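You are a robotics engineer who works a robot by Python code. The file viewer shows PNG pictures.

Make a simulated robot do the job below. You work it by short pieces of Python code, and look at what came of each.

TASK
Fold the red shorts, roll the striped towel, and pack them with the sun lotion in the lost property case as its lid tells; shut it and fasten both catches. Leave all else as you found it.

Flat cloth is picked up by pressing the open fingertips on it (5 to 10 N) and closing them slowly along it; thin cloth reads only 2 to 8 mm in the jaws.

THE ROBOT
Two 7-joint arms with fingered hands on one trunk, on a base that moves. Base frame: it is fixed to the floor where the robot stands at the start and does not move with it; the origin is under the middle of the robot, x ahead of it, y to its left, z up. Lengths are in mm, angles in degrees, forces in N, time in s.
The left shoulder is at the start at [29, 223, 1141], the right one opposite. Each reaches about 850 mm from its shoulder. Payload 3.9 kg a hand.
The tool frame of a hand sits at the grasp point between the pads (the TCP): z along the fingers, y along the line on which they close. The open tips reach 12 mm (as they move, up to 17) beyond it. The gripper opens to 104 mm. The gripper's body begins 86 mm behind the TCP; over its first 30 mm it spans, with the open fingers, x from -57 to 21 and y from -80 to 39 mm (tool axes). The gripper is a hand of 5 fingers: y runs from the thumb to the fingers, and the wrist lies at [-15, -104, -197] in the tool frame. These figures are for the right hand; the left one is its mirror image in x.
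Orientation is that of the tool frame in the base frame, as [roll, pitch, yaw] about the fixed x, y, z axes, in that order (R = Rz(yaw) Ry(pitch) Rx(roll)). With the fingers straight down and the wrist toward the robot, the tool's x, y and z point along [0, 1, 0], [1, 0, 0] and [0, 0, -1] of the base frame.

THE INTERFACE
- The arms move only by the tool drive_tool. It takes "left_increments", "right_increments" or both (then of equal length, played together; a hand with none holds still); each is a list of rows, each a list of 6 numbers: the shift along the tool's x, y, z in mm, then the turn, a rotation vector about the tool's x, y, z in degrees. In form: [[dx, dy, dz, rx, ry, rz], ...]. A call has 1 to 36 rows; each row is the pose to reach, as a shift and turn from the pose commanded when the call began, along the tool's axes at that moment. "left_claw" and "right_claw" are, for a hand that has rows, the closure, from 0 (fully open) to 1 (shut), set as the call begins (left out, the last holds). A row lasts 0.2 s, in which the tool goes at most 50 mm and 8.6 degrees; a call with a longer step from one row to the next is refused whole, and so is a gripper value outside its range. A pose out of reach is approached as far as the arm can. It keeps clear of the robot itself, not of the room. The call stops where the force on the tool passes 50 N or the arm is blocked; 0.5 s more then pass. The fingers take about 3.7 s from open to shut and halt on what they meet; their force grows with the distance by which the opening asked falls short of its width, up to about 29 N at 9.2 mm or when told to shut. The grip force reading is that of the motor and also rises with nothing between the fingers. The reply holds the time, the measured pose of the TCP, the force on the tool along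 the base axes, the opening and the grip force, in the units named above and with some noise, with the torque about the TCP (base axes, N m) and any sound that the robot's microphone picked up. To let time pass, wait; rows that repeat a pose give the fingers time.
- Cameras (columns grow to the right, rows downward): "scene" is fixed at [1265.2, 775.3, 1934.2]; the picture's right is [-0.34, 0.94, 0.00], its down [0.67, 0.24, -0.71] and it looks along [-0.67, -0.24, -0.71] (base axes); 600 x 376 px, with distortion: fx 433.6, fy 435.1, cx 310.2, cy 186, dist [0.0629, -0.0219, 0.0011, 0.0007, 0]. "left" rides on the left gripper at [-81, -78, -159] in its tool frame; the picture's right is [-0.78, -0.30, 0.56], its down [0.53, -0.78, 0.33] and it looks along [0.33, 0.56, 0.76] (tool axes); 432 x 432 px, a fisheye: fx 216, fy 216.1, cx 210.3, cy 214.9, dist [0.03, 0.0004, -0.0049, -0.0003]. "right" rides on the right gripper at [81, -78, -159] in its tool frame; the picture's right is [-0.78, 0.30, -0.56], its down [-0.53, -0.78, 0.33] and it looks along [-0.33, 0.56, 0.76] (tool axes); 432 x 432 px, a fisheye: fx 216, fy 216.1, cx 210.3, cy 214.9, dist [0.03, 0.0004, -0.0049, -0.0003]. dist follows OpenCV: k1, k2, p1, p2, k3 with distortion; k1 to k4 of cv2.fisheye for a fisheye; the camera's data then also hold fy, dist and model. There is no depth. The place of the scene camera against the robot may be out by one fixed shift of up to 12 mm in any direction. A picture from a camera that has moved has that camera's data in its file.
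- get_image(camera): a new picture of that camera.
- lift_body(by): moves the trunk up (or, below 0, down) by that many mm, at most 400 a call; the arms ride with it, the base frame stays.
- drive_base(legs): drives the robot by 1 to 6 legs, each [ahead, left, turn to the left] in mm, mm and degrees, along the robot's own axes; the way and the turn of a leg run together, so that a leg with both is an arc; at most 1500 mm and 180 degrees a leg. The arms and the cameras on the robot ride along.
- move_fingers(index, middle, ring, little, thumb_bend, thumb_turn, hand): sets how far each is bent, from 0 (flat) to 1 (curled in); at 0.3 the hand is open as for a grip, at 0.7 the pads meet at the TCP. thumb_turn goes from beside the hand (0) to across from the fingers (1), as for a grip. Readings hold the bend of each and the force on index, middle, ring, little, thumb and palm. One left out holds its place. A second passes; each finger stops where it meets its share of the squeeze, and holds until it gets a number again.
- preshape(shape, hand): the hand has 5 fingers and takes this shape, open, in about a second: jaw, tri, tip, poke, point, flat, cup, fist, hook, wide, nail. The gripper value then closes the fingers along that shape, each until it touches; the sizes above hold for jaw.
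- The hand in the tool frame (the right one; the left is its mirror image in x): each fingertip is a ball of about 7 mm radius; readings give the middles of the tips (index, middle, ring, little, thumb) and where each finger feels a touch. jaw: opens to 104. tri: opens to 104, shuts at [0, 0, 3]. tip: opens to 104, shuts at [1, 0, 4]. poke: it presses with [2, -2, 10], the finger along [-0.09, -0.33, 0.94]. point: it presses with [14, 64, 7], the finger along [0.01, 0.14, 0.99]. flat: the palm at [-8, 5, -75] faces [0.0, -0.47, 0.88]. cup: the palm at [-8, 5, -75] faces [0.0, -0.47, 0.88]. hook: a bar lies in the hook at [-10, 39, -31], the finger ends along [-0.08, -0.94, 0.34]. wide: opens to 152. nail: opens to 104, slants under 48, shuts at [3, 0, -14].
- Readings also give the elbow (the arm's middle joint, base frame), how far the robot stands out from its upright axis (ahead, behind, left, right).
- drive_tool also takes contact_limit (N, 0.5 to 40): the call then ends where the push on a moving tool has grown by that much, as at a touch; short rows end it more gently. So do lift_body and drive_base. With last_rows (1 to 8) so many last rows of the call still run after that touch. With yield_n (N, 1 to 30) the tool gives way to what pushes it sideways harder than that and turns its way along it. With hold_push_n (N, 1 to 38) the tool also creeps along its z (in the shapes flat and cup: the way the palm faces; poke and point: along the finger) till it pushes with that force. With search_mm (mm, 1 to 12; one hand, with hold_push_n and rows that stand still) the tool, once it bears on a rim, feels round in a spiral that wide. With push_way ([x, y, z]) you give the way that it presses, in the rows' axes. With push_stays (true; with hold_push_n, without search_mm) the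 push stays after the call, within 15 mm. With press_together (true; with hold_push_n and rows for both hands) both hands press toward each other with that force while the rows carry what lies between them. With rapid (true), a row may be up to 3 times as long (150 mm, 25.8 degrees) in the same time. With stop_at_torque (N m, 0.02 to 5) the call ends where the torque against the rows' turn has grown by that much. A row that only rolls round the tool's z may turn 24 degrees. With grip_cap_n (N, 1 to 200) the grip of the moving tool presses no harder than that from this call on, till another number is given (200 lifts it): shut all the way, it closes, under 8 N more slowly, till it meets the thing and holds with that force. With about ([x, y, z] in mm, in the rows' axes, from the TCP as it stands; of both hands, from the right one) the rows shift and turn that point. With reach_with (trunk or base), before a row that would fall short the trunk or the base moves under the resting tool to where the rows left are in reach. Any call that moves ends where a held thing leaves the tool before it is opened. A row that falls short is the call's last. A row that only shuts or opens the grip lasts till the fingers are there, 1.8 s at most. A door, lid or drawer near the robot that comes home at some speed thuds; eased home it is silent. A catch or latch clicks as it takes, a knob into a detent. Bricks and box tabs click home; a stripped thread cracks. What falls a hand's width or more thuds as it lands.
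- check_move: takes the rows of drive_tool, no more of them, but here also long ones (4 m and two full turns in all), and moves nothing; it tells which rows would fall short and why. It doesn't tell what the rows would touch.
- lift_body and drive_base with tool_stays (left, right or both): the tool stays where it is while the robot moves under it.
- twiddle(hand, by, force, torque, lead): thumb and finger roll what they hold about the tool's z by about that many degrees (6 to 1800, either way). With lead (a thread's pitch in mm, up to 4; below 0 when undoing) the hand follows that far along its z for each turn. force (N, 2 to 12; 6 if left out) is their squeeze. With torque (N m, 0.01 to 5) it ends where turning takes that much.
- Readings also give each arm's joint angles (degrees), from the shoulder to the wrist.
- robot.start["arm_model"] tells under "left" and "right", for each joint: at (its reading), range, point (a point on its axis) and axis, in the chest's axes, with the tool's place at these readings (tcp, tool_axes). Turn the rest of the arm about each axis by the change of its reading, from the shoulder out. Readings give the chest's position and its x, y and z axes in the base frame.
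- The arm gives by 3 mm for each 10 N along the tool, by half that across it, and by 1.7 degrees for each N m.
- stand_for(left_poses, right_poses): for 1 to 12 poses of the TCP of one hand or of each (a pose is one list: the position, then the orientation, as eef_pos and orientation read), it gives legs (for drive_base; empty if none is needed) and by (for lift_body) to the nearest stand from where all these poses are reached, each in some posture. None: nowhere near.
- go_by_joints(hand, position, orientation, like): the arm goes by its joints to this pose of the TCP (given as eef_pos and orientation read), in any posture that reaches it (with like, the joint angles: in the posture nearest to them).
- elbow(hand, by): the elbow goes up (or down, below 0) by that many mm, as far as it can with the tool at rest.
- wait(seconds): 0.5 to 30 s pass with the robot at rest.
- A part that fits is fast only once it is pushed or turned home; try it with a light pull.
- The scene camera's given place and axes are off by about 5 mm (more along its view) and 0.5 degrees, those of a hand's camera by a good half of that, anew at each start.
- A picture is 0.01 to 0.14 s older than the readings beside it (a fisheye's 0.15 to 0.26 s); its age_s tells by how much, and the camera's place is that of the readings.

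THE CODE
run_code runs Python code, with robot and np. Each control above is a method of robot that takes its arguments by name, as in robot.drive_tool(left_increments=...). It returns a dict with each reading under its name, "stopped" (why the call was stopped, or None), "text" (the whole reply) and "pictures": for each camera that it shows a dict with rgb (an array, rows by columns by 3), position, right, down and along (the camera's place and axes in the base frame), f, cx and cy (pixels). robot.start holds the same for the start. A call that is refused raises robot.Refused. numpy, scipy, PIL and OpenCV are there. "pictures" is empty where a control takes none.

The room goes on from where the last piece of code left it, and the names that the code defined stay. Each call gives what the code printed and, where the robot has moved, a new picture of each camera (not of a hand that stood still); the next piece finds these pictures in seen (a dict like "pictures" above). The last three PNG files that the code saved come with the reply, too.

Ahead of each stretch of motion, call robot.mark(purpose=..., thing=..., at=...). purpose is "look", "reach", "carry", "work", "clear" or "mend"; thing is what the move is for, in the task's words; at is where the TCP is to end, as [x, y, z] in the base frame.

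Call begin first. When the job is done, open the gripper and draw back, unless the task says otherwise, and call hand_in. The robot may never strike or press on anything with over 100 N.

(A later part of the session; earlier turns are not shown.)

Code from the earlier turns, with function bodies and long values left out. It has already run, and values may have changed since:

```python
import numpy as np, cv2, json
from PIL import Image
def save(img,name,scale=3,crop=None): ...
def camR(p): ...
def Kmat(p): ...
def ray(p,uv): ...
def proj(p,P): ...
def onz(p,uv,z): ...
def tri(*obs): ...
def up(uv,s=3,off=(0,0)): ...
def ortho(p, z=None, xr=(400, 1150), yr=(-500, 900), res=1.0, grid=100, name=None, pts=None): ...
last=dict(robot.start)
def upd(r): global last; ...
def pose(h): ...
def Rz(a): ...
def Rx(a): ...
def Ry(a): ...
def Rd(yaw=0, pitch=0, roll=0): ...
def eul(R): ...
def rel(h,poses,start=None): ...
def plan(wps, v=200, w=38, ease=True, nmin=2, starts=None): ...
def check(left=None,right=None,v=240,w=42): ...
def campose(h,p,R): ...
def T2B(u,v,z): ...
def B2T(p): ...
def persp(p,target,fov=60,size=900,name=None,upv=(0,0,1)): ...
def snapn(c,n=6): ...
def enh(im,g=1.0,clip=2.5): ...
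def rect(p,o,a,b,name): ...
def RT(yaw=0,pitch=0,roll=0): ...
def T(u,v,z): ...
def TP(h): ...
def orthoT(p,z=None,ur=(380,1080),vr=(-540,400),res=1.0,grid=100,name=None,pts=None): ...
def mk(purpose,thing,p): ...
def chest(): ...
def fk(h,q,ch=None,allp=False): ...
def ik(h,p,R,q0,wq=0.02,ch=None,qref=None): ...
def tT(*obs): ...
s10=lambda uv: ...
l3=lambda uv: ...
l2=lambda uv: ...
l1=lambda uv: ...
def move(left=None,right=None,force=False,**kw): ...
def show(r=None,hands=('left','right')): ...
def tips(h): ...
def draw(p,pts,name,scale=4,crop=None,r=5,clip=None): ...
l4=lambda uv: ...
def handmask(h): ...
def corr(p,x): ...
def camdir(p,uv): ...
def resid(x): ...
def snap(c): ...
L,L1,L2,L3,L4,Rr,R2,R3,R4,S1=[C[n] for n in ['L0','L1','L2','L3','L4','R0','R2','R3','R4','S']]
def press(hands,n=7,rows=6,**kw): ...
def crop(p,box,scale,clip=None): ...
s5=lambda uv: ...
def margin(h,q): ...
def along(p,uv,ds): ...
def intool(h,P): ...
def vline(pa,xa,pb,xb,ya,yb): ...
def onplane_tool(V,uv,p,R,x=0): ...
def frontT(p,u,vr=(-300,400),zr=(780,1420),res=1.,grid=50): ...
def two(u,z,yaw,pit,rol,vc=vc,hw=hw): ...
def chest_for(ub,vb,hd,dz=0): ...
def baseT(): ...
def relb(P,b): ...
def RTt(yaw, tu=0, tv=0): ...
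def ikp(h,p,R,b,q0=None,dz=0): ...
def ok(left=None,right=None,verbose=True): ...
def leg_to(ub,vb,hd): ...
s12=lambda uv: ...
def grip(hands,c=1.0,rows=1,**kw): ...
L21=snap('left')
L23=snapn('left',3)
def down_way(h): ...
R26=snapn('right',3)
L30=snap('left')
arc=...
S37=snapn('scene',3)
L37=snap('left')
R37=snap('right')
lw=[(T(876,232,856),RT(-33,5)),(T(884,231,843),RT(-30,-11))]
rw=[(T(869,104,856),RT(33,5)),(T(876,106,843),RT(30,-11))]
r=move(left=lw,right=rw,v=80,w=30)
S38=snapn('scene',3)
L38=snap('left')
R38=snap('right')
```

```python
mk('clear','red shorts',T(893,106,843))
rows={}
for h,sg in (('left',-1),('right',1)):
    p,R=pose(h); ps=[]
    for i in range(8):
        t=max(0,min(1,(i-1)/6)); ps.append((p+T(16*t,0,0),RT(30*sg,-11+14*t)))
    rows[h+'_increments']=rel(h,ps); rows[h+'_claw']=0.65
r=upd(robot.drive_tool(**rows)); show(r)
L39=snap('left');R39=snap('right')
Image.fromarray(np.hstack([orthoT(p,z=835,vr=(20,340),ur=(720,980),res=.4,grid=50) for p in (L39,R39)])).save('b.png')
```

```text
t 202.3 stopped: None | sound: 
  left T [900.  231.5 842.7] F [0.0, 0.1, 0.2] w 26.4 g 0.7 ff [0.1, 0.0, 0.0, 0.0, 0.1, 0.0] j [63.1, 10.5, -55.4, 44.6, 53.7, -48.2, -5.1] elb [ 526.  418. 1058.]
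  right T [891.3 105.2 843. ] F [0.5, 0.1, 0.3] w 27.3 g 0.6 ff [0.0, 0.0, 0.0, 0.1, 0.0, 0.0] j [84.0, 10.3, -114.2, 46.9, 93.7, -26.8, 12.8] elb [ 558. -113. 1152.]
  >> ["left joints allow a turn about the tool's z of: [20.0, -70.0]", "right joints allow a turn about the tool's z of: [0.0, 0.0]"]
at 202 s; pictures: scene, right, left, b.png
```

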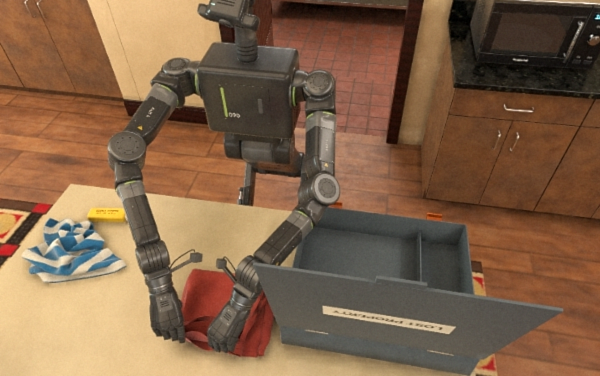

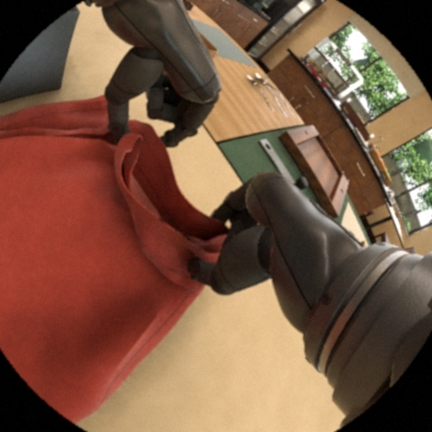

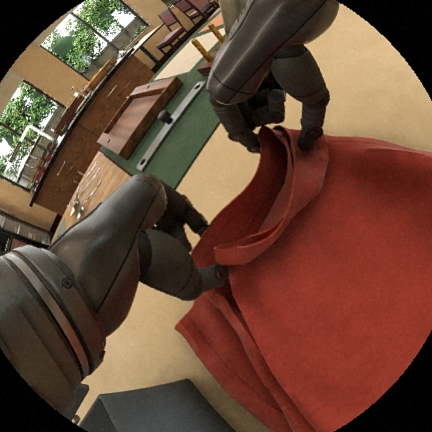

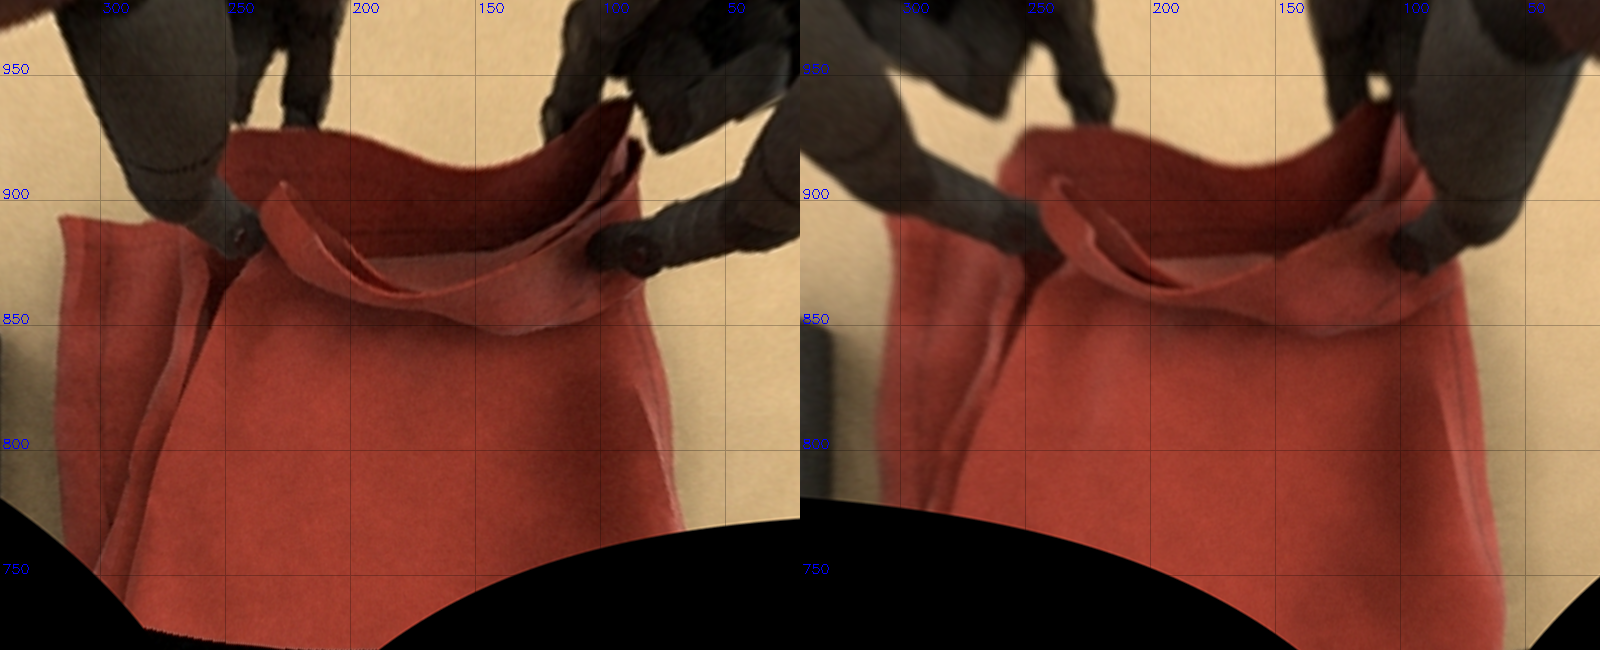

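```python
lw=[(T(915,236,862),RT(-30,10)),(T(905,245,925),RT(-32,16)),(T(860,250,965),RT(-35,16))]
rw=[(T(912,114,842),RT(28,10)),(T(935,132,840),RT(26,17)),(T(958,140,846),RT(24,22))]
mk('work','red shorts',rw[-1][0])
r=move(left=lw,right=rw,v=90)
S40=snapn('scene',3);L40=snap('left');R40=snap('right')
Image.fromarray(np.hstack([orthoT(p,z=825,vr=(-20,380),ur=(600,1000),res=.65,grid=50) for p in (S40,L40,R40)])).save('b.png')
```

```text
t 205.9 stopped: None | sound: 
  left T [859.8 249.1 964.9] F [-0.4, 0.1, -0.1] w 31.8 g 0.1 ff [0.0, 0.1, 0.1, 0.0, 0.0, 0.1] j [60.1, 27.8, -50.7, 78.9, 56.2, -52.1, 1.9] elb [ 494.  513. 1060.]
  right T [958.8 141.4 845. ] F [-0.3, -0.2, 0.0] w 38.7 g 0.2 ff [0.1, 0.1, 0.0, 0.0, 0.0, 0.0] j [75.8, -0.4, -112.3, 25.8, 87.4, -7.9, 16.9] elb [ 548.  -51. 1108.]
  >> ["left joints allow a turn about the tool's z of: [70.0, -140.0]", "right joints allow a turn about the tool's z of: [0.0, 0.0]"]
at 206 s; pictures: scene, right, left, b.png
```

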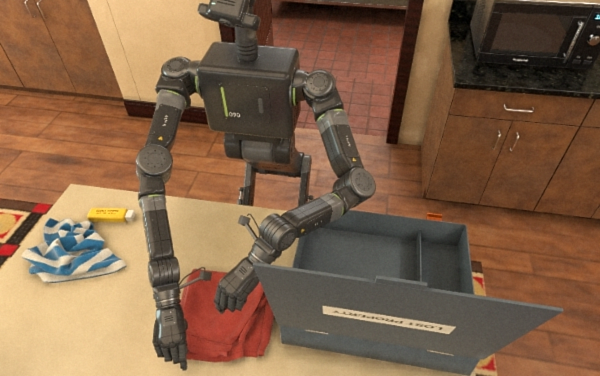

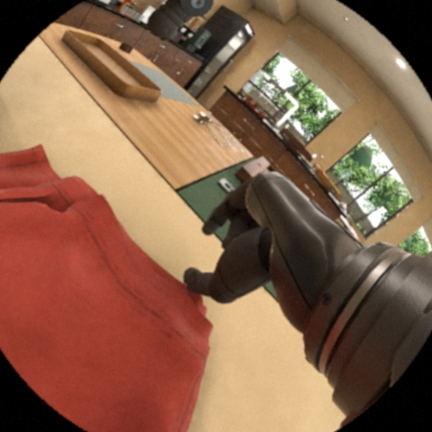

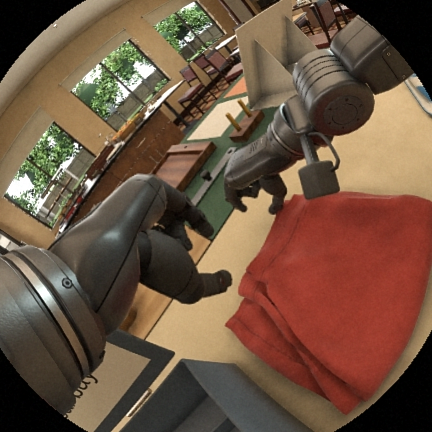

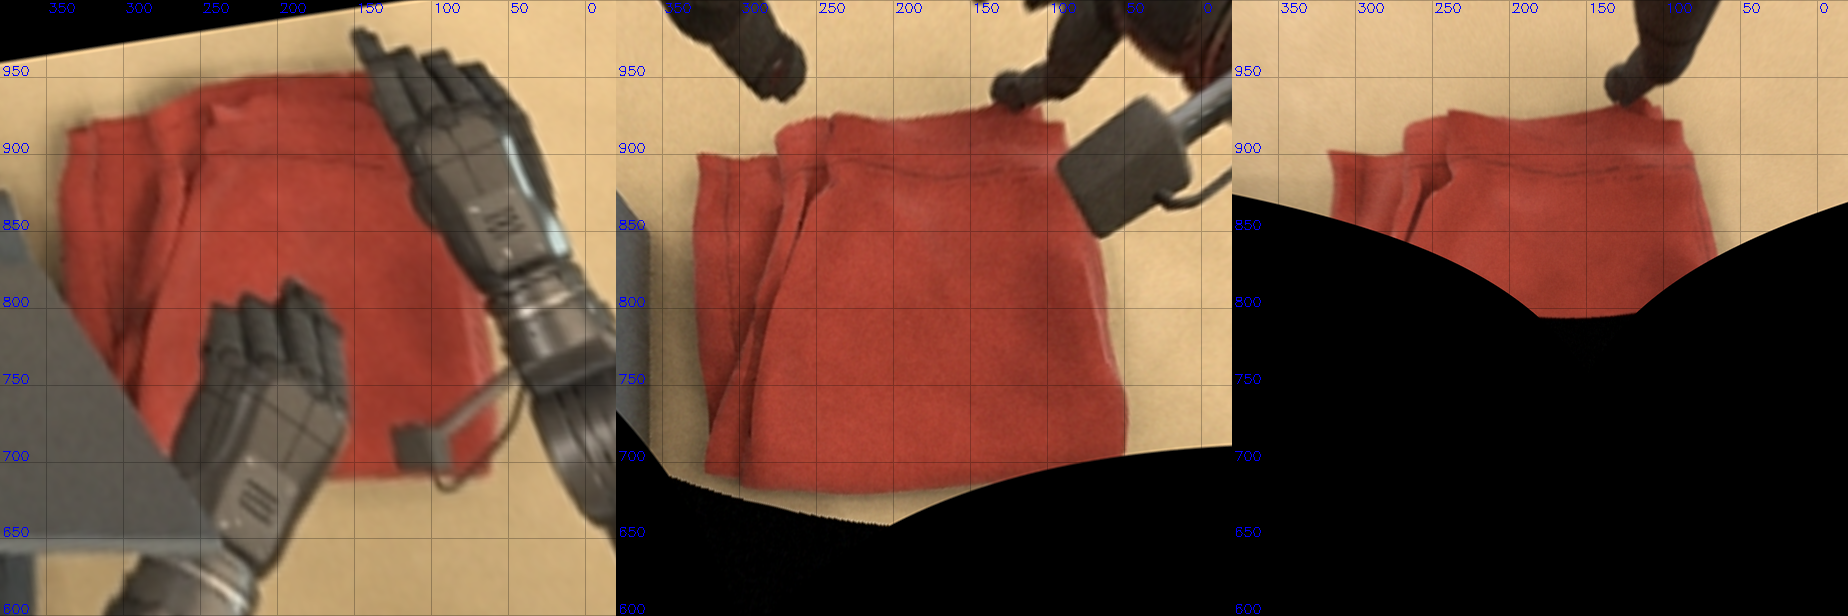

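```python
rw=[(T(965,135,885),RT(24,24)),(T(900,40,975),RT(20,20)),(T(760,-60,1000),RT(10,10))]
lw=[(T(850,250,975),RT(-35,16)),(T(800,270,990),RT(-30,14)),(T(720,290,1000),RT(-15,10))]
mk('clear','red shorts',rw[-1][0])
r=move(left=lw,right=rw,v=200)
S41=snapn('scene',5);L41=snapn('left',3);R41=snapn('right',3)
Image.fromarray(np.hstack([orthoT(p,z=812,vr=(0,380),ur=(620,1000),res=.6,grid=50) for p in (S41,L41,R41)])).save('b.png')
print('leg foot',B2T(onz(Rr,up((315,820)),0)).round(),B2T(onz(L21,(290,157),0)).round(), 'left leg',B2T(onz(R26,(110,182),0)).round())
print('base rim',[relb(onz(L21,uv,150),(172.7,-61.9,-29.6)) for uv in [(303,200),(315,150),(330,250),(380,265),(370,128)]])
```

```text
t 209.7 stopped: None | sound: 
  left T [ 719.4  290.2 1000.2] F [-0.5, -0.1, 0.1] w 31.8 g 0.0 ff [0.0, 0.1, 0.0, 0.0, 0.0, 0.0] j [53.6, 41.0, -48.3, 118.4, 37.4, -80.7, 42.6] elb [ 445.  577. 1056.]
  right T [ 757.9  -60.8 1000.8] F [0.3, -0.3, 0.0] w 38.7 g 0.1 ff [0.2, 0.0, 0.0, 0.0, 0.1, 0.0] j [97.8, 56.1, -102.9, 111.2, 49.7, -52.2, 62.4] elb [ 435. -333. 1221.]
  >> ["left joints allow a turn about the tool's z of: [210.0, -50.0]", "right joints allow a turn about the tool's z of: [130.0, -200.0]"]
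leg foot [ 425. -471.    0.] [ 439. -461.   -0.] left leg [449. 837.   0.]
base rim [array([249.,  72., 150.]), array([ 252., -176.,  150.]), array([ 87., 242., 150.]), array([-110.,  245.,  150.]), array([  12., -330.,  150.])]
at 210 s; pictures: scene, right, left, b.png
```

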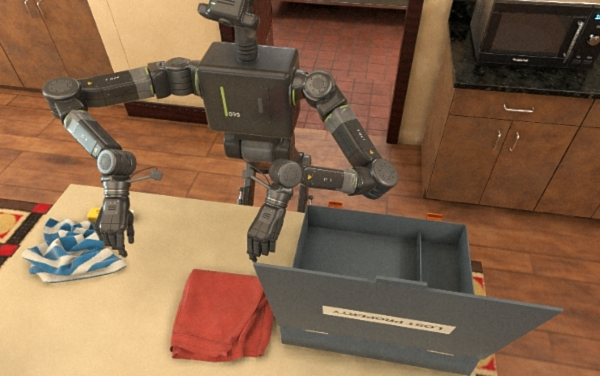

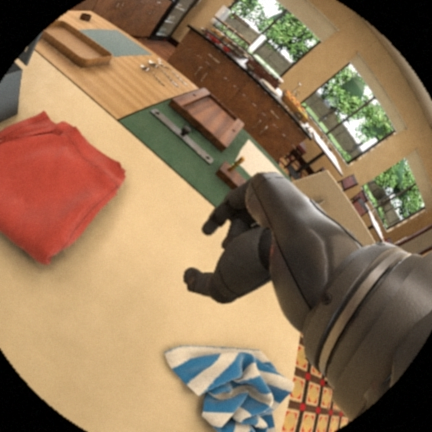

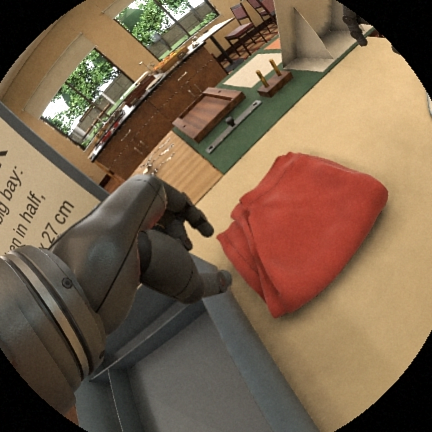

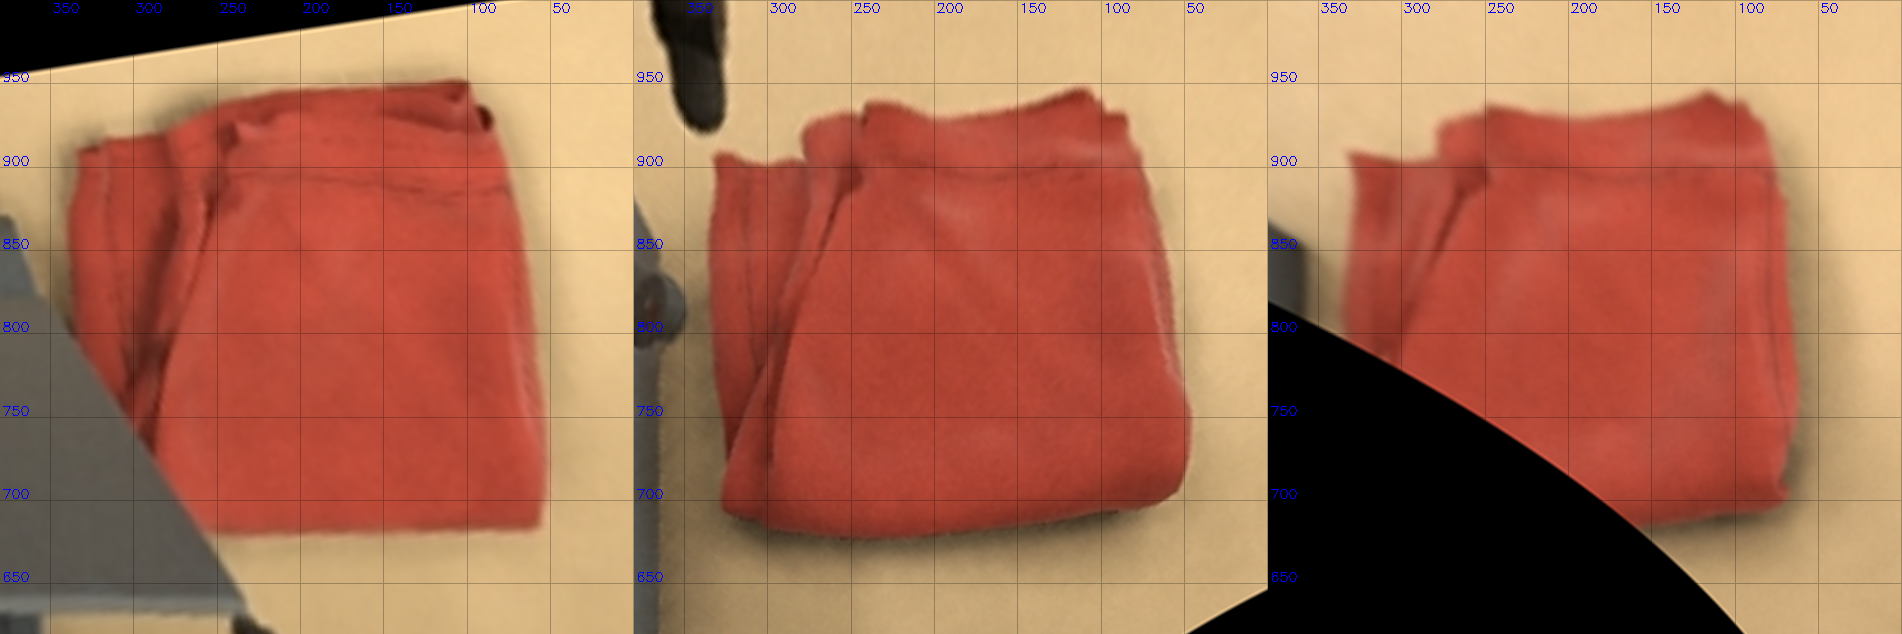

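```python
S41=snapn('scene',10)
Image.fromarray(crop(S41,(15,205,130,295),12)).save('a.png')
Image.fromarray(np.hstack([orthoT(p,z=810,vr=(-530,-120),ur=(500,860),res=.45,grid=50) for p in (R2,L23)])).save('b.png')
Image.fromarray(np.hstack([orthoT(p,z=810,vr=(-530,-120),ur=(500,860),res=.45,grid=50) for p in (S41,R41)])).save('c.png')
```

```text
at 210 s; pictures: a.png, b.png, c.png
```

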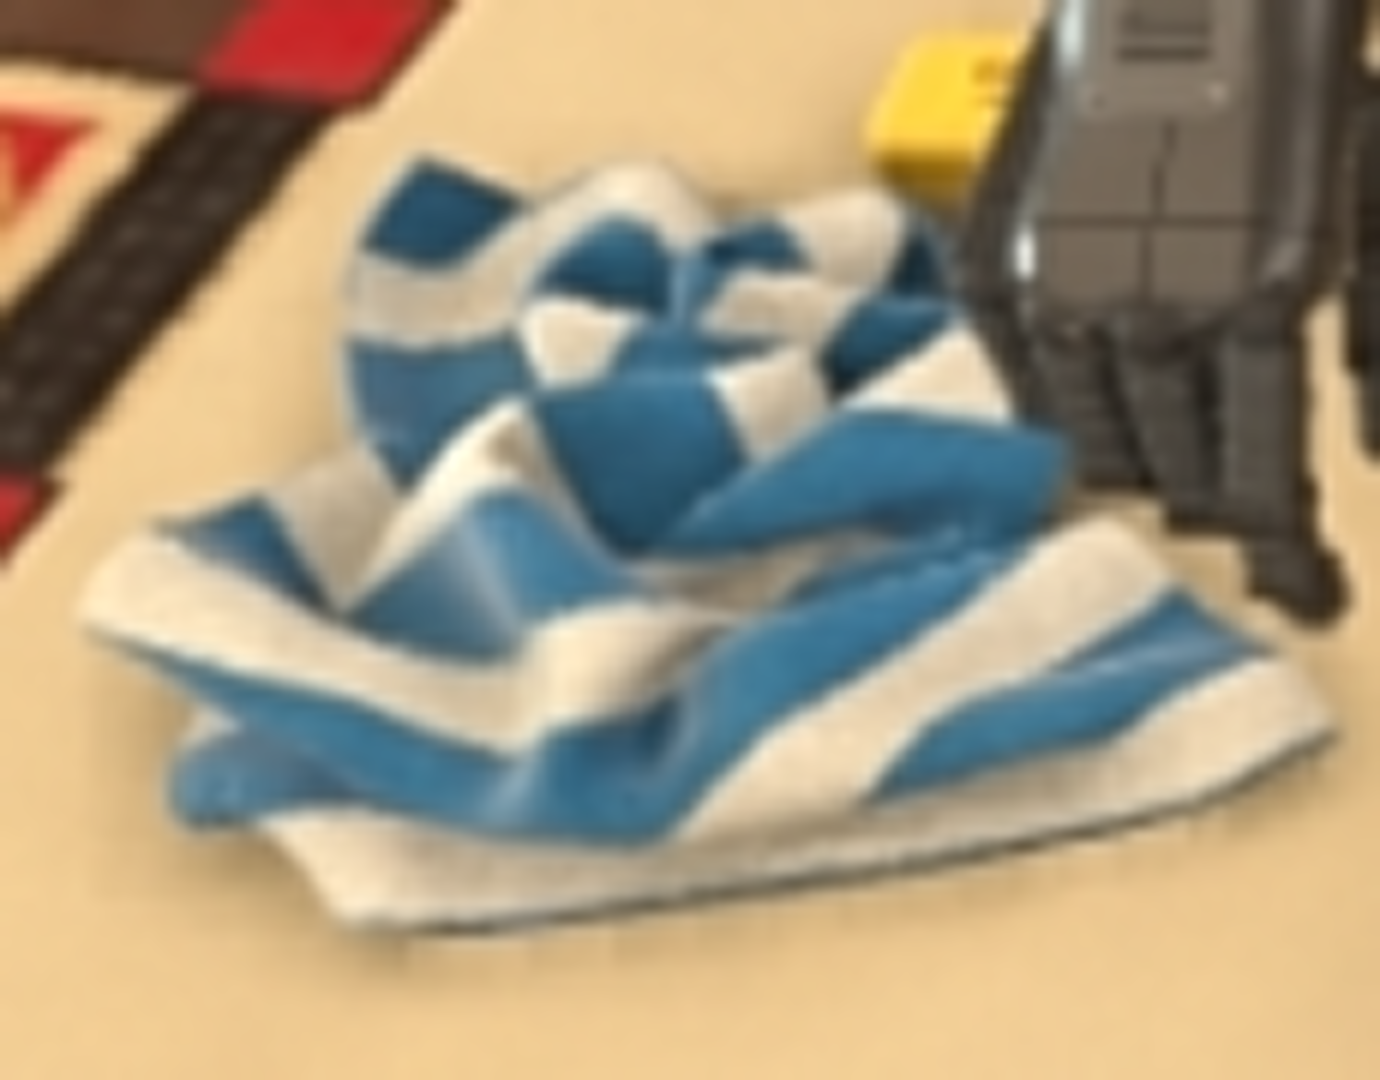

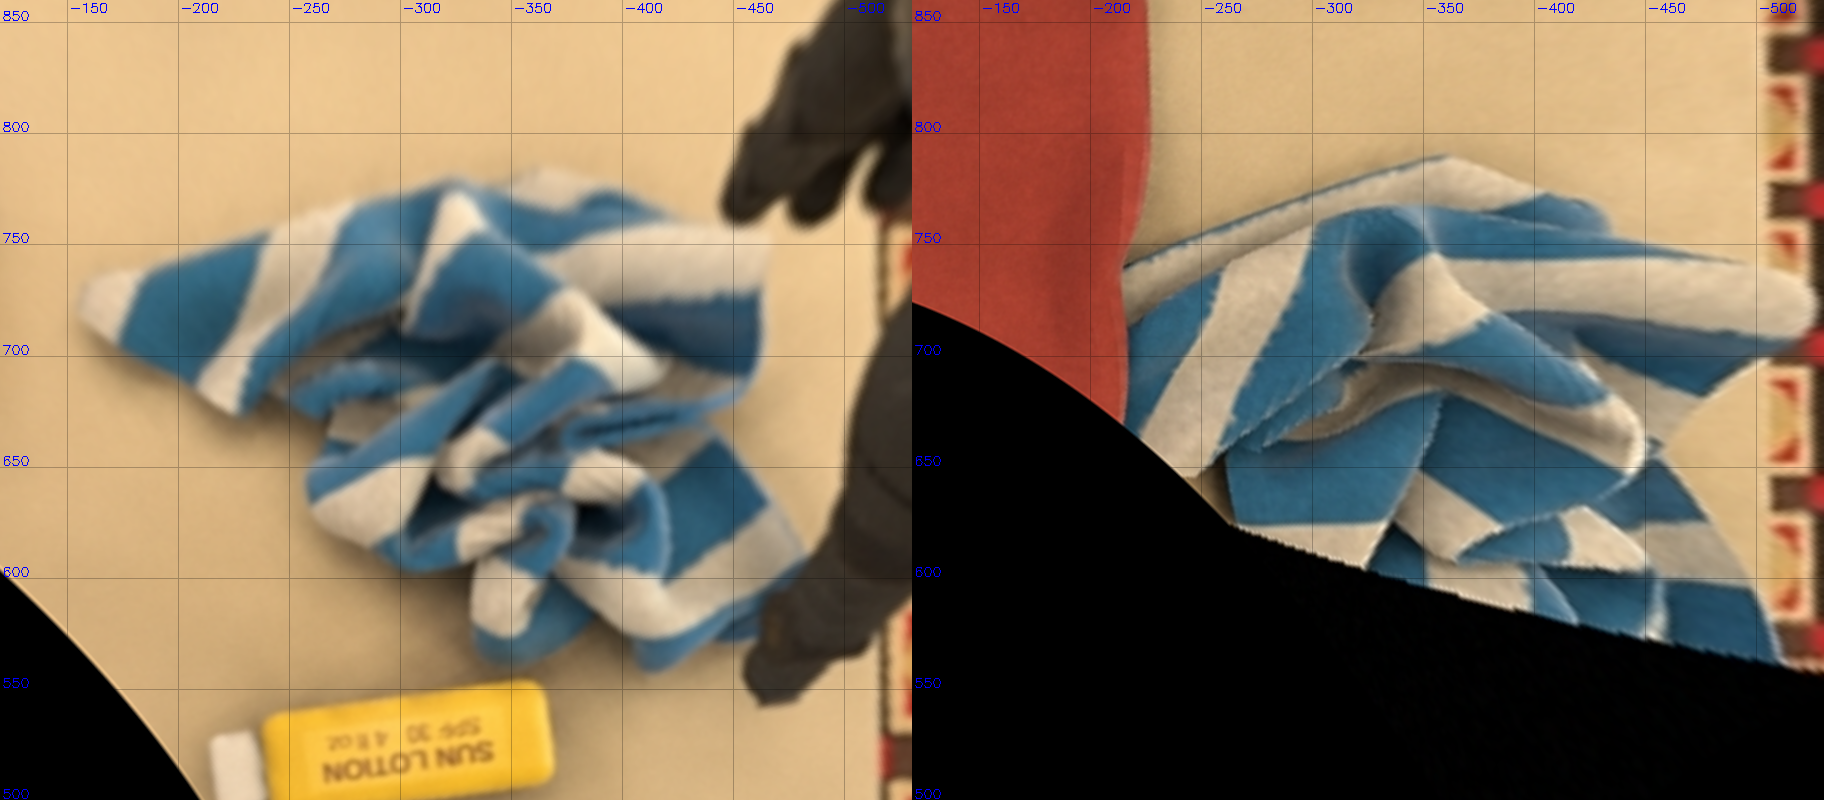

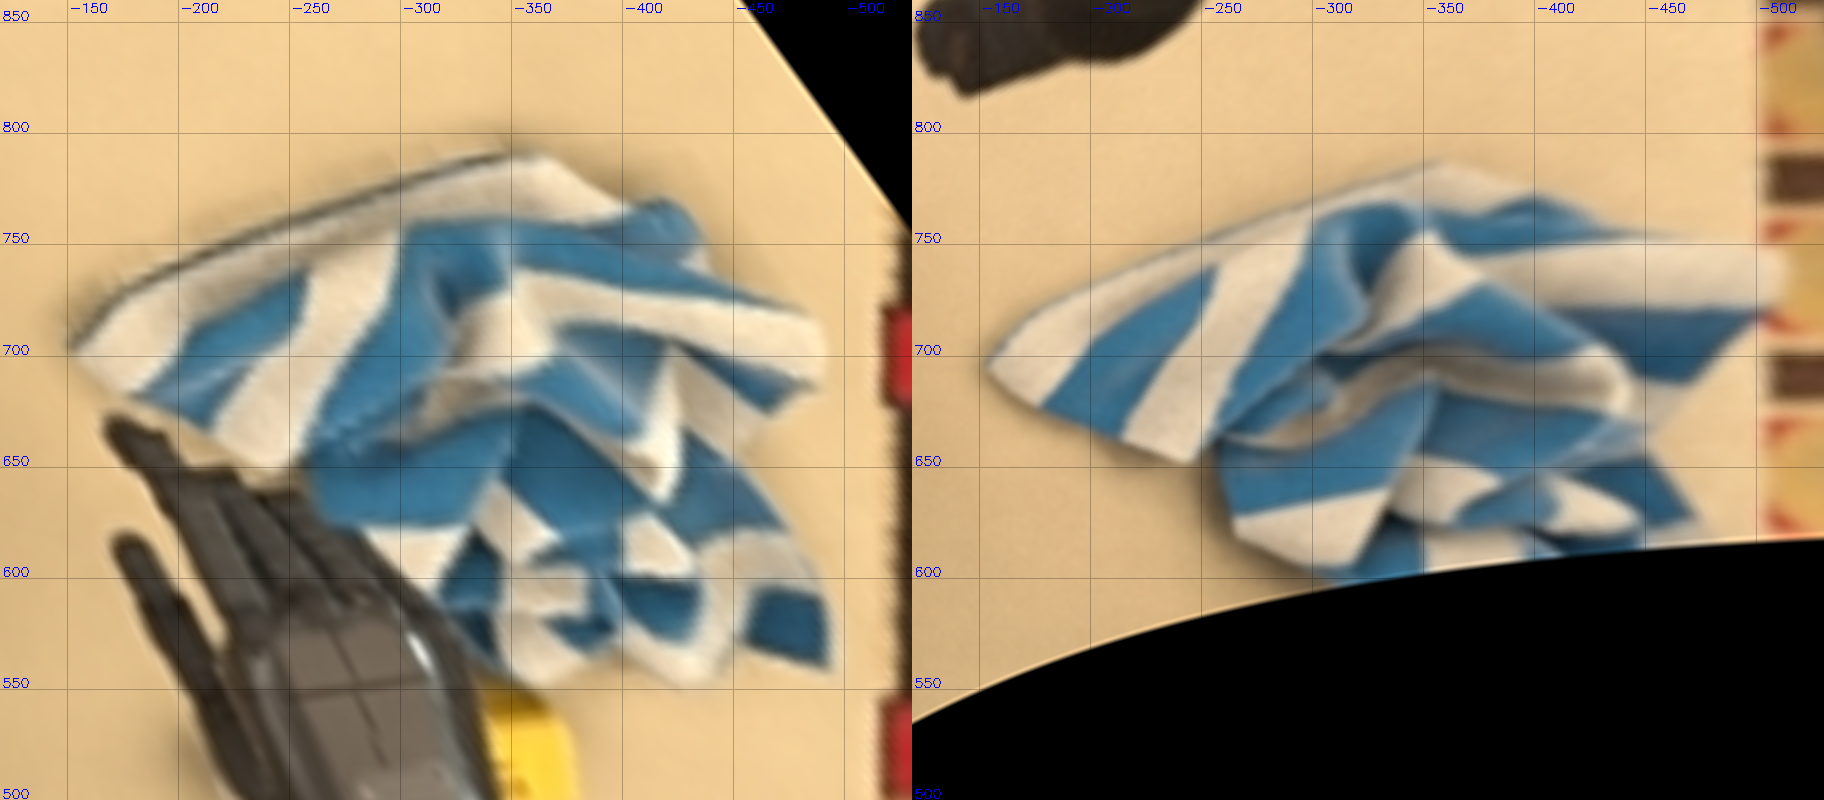

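```python
lg=leg_to(175,-235,0); print(lg)
mk('reach','striped towel',T(714,-445,1000))
r=upd(robot.drive_base(legs=[lg])); show(r); print(baseT())
S42=snapn('scene',6);L42=snapn('left',5);R42=snapn('right',5)
Image.fromarray(np.hstack([orthoT(p,z=810,vr=(-530,-120),ur=(500,860),res=.45,grid=50) for p in (L42,R42)])).save('b.png')
Image.fromarray(np.hstack([persp(p,T(690,-300,815),32,800)['rgb'] for p in (L4,L30)])).save('a.png')
```

```text
[-45.973925948125974, -383.50426974675145, -0.5]
t 212.1 stopped: None | sound: 
  left T [ 674.6 -107.6 1000.6] F [0.1, -0.3, 0.2] w 31.8 g 0.0 ff [0.0, 0.0, 0.1, 0.1, 0.0, 0.0] j [53.4, 41.3, -48.1, 118.4, 37.6, -80.3, 42.5] elb [ 401.  185. 1056.]
  right T [ 709.8 -459.  1000.6] F [0.4, -0.5, 0.1] w 38.7 g 0.1 ff [0.0, 0.0, 0.0, 0.1, 0.1, 0.0] j [97.9, 55.6, -102.9, 111.2, 49.7, -52.6, 62.5] elb [ 387. -725. 1221.]
(np.float64(173.4), np.float64(-242.3), -0.4)
at 212 s; pictures: scene, right, left, b.png, a.png
```

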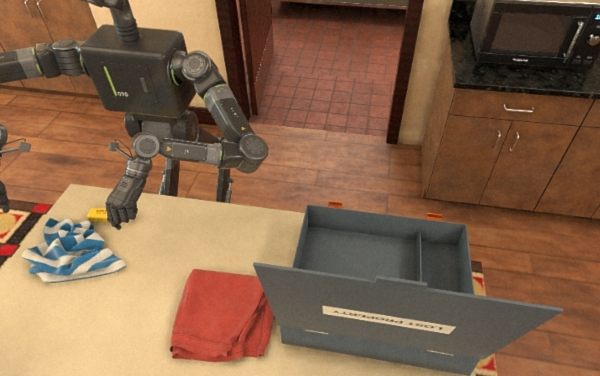

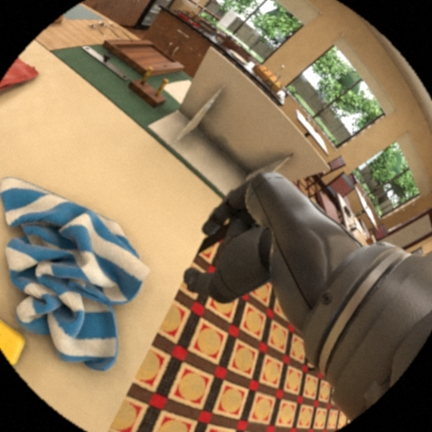

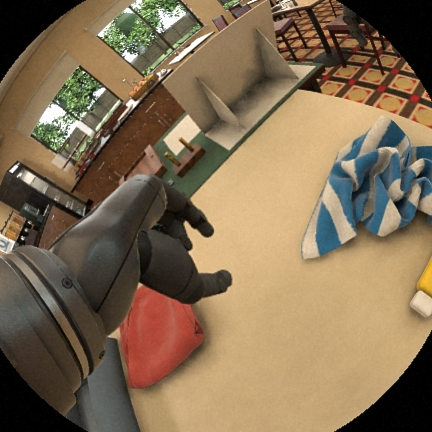

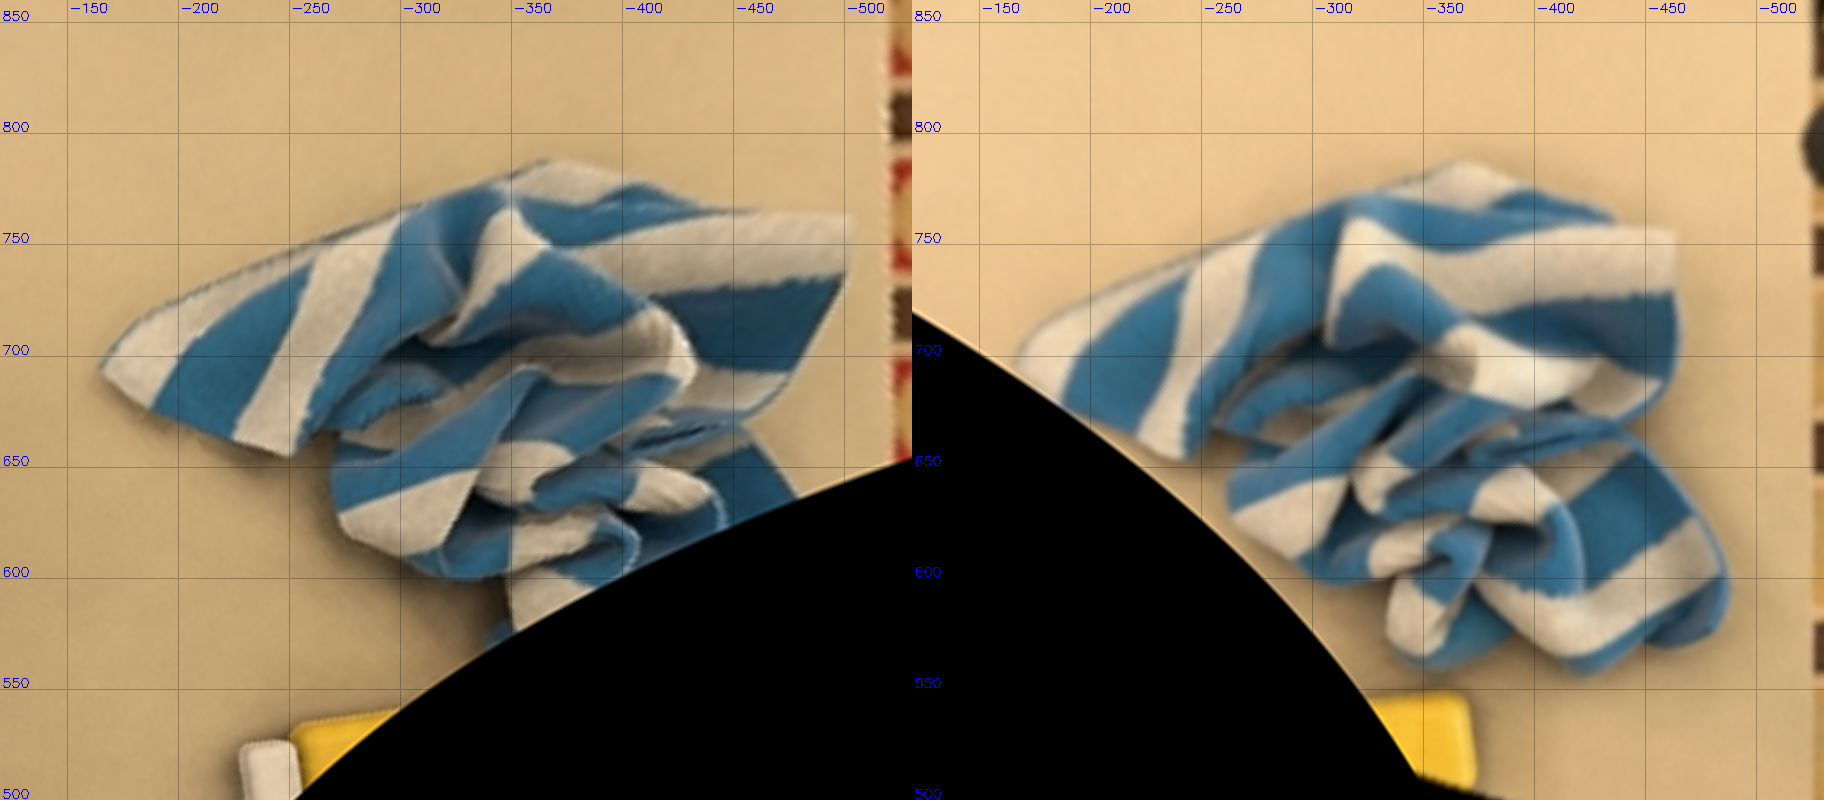

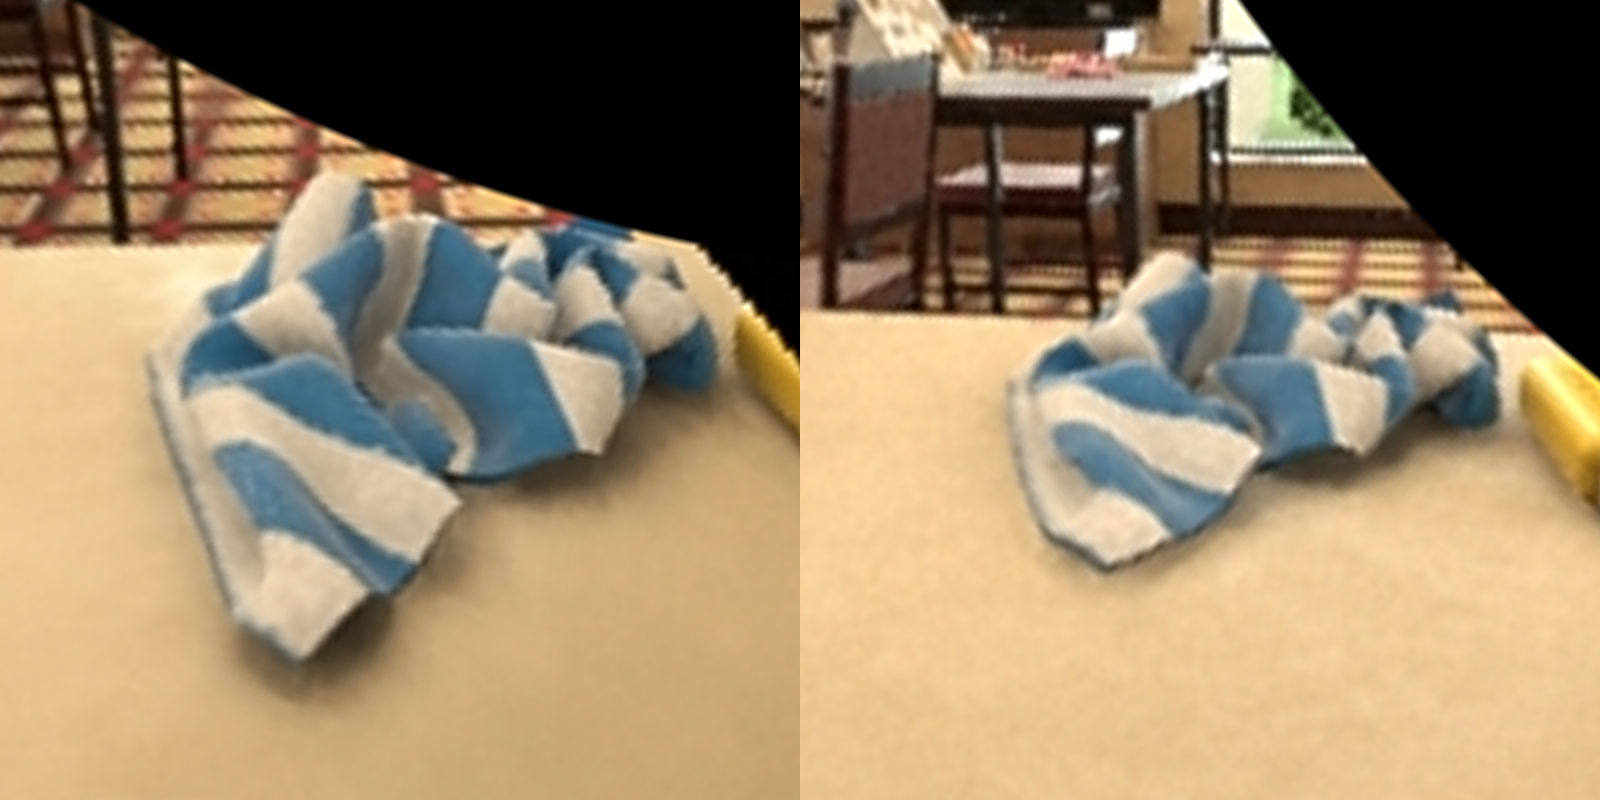

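```python
lw=[(T(703,-180,885),RT(0))]; rw=[(T(790,-350,885),RT(50))]
mk('reach','striped towel',rw[-1][0])
r=move(left=lw,right=rw,lc=0.68,rc=0.72,v=160)
S43=snapn('scene',3);L43=snapn('left',3);R43=snapn('right',3)
Image.fromarray(np.hstack([orthoT(p,z=808,vr=(-440,-130),ur=(620,840),res=.35,grid=20) for p in (L43,R43)])).save('b.png')
```

```text
t 215.0 stopped: None | sound: 
  left T [ 703.3 -179.   884.9] F [-0.5, -0.2, 0.3] w 29.7 g 0.0 ff [0.1, 0.1, 0.0, 0.0, 0.0, 0.0] j [50.7, 21.0, -57.3, 97.1, 21.6, -86.2, 55.6] elb [ 434.   82. 1008.]
  right T [ 790.8 -348.5  885.2] F [0.0, -0.2, 0.2] w 28.8 g 0.0 ff [0.1, 0.0, 0.1, 0.0, 0.1, 0.1] j [83.2, 26.8, -98.4, 63.1, 101.1, -40.3, -20.0] elb [ 485. -597. 1157.]
  >> ["left joints allow a turn about the tool's z of: [140.0, -50.0]", "right joints allow a turn about the tool's z of: [10.0, -40.0]"]
at 215 s; pictures: scene, right, left, b.png
```

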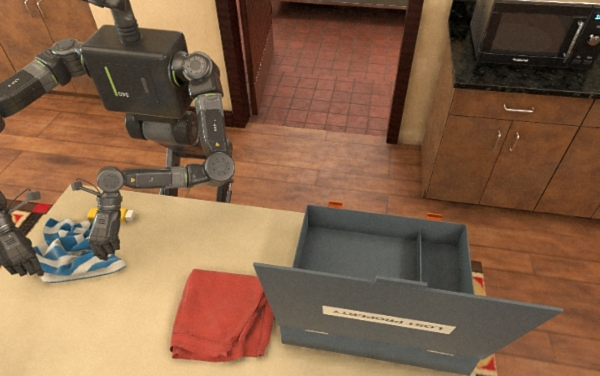

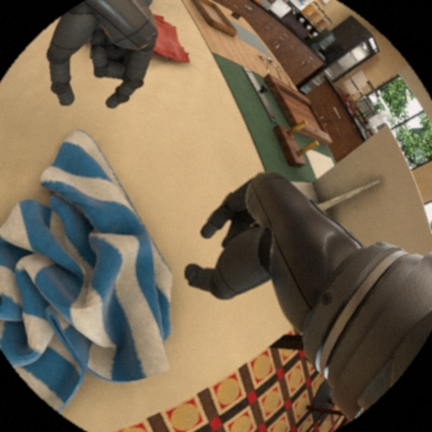

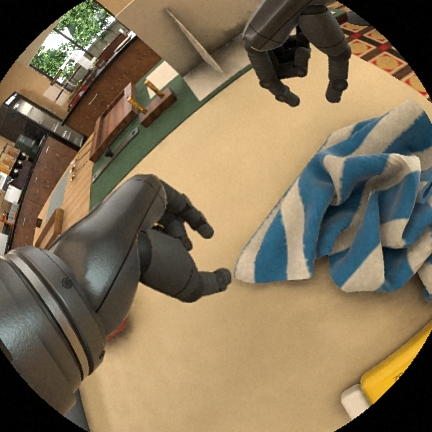

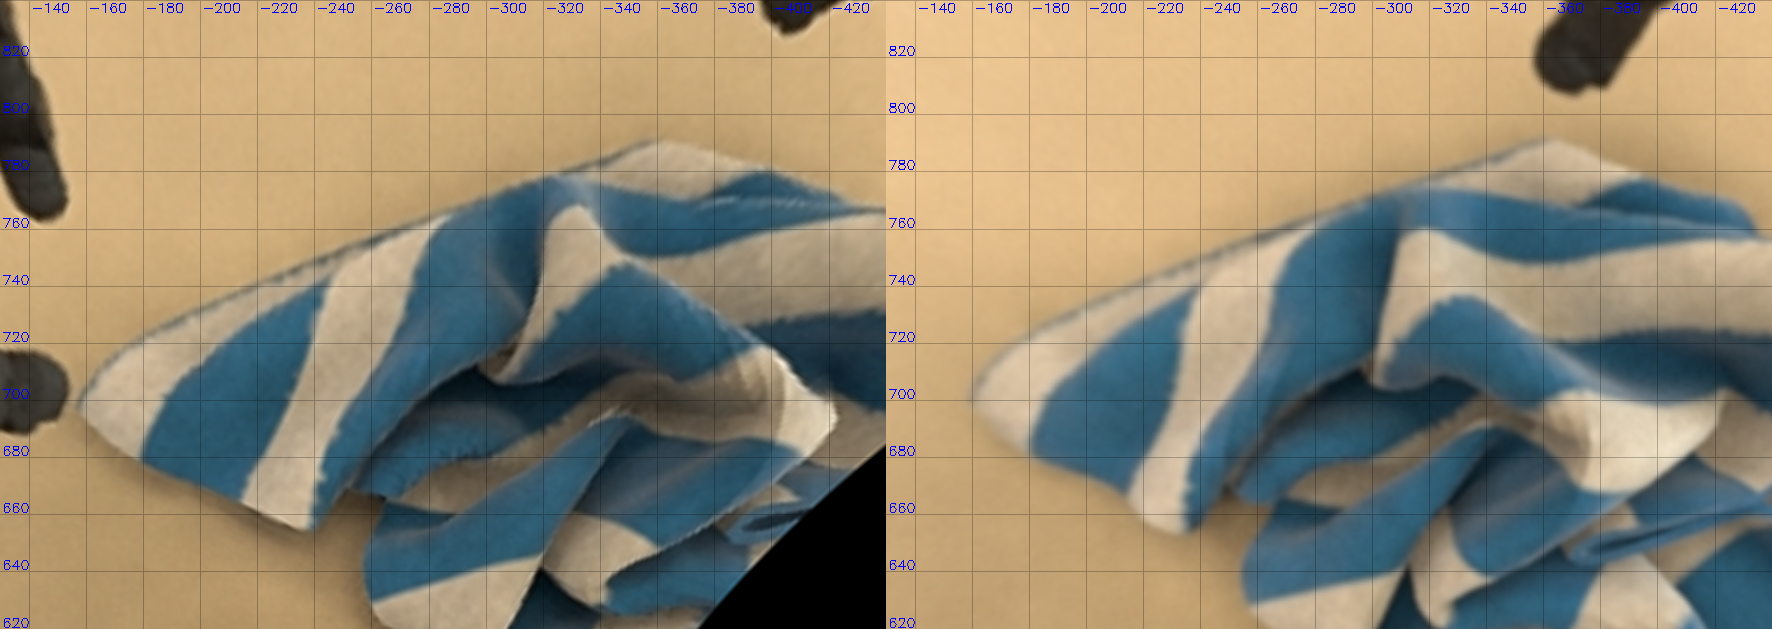

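```python
Rl=RT(15,-2)
mk('reach','striped towel',T(709,-185,813))
r=move(left=[(T(709,-185,822),Rl)],v=130,quiet=True)
r=press(['left'],5,5)
mk('work','striped towel',T(709,-185,813))
r=press(['left'],5,5,left_claw=1.0)
print(last['left_fingertips'])
mk('work','striped towel',T(775,-95,865))
r=move(left=[(T(722,-172,840),RT(12)),(T(775,-95,865),RT(5))],v=100)
S44=snapn('scene',3);L44=snap('left');R44=snap('right')
Image.fromarray(np.hstack([orthoT(p,z=810,vr=(-480,-40),ur=(540,880),res=.5,grid=50) for p in (S44,R44)])).save('b.png')
```

```text
t 218.1 stopped: None | sound: 
  left T [ 708.3 -185.3  812.8] F [0.4, 0.2, 2.8] w 35.7 g 0.0 ff [1.1, 0.1, 0.0, 0.0, 0.1, 0.0] j [46.4, 14.3, -59.4, 85.1, 12.3, -86.2, 69.1] elb [425.  44. 983.]
  >> ["left joints allow a turn about the tool's z of: [130.0, -90.0]"]
t 221.9 stopped: None | sound: 
  left T [ 708.4 -186.   813.3] F [-0.9, -0.4, 4.6] w 0.0 g 29.4 ff [0.1, 0.0, 0.0, 0.1, 0.0, 0.0] j [46.5, 14.2, -59.3, 85.0, 12.4, -86.2, 68.9] elb [426.  44. 983.]
  >> ["left joints allow a turn about the tool's z of: [130.0, -90.0]"]
[[-2.4, 3.7, 3.9], [9.3, -1.7, -58.1], [24.8, -5.9, -64.8], [37.2, -6.1, -69.6], [-0.1, -11.5, 2.5]]
t 224.4 stopped: None | sound: 
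  left T [774.9 -93.7 862.6] F [0.0, -0.1, -0.2] w 0.0 g 29.1 ff [0.0, 0.0, 0.1, 0.0, 0.0, 0.1] j [52.2, 24.7, -52.9, 82.0, 24.6, -74.9, 48.7] elb [ 434.  102. 1020.]
  >> ["left joints allow a turn about the tool's z of: [100.0, -90.0]"]
at 224 s; pictures: scene, left, b.png
```

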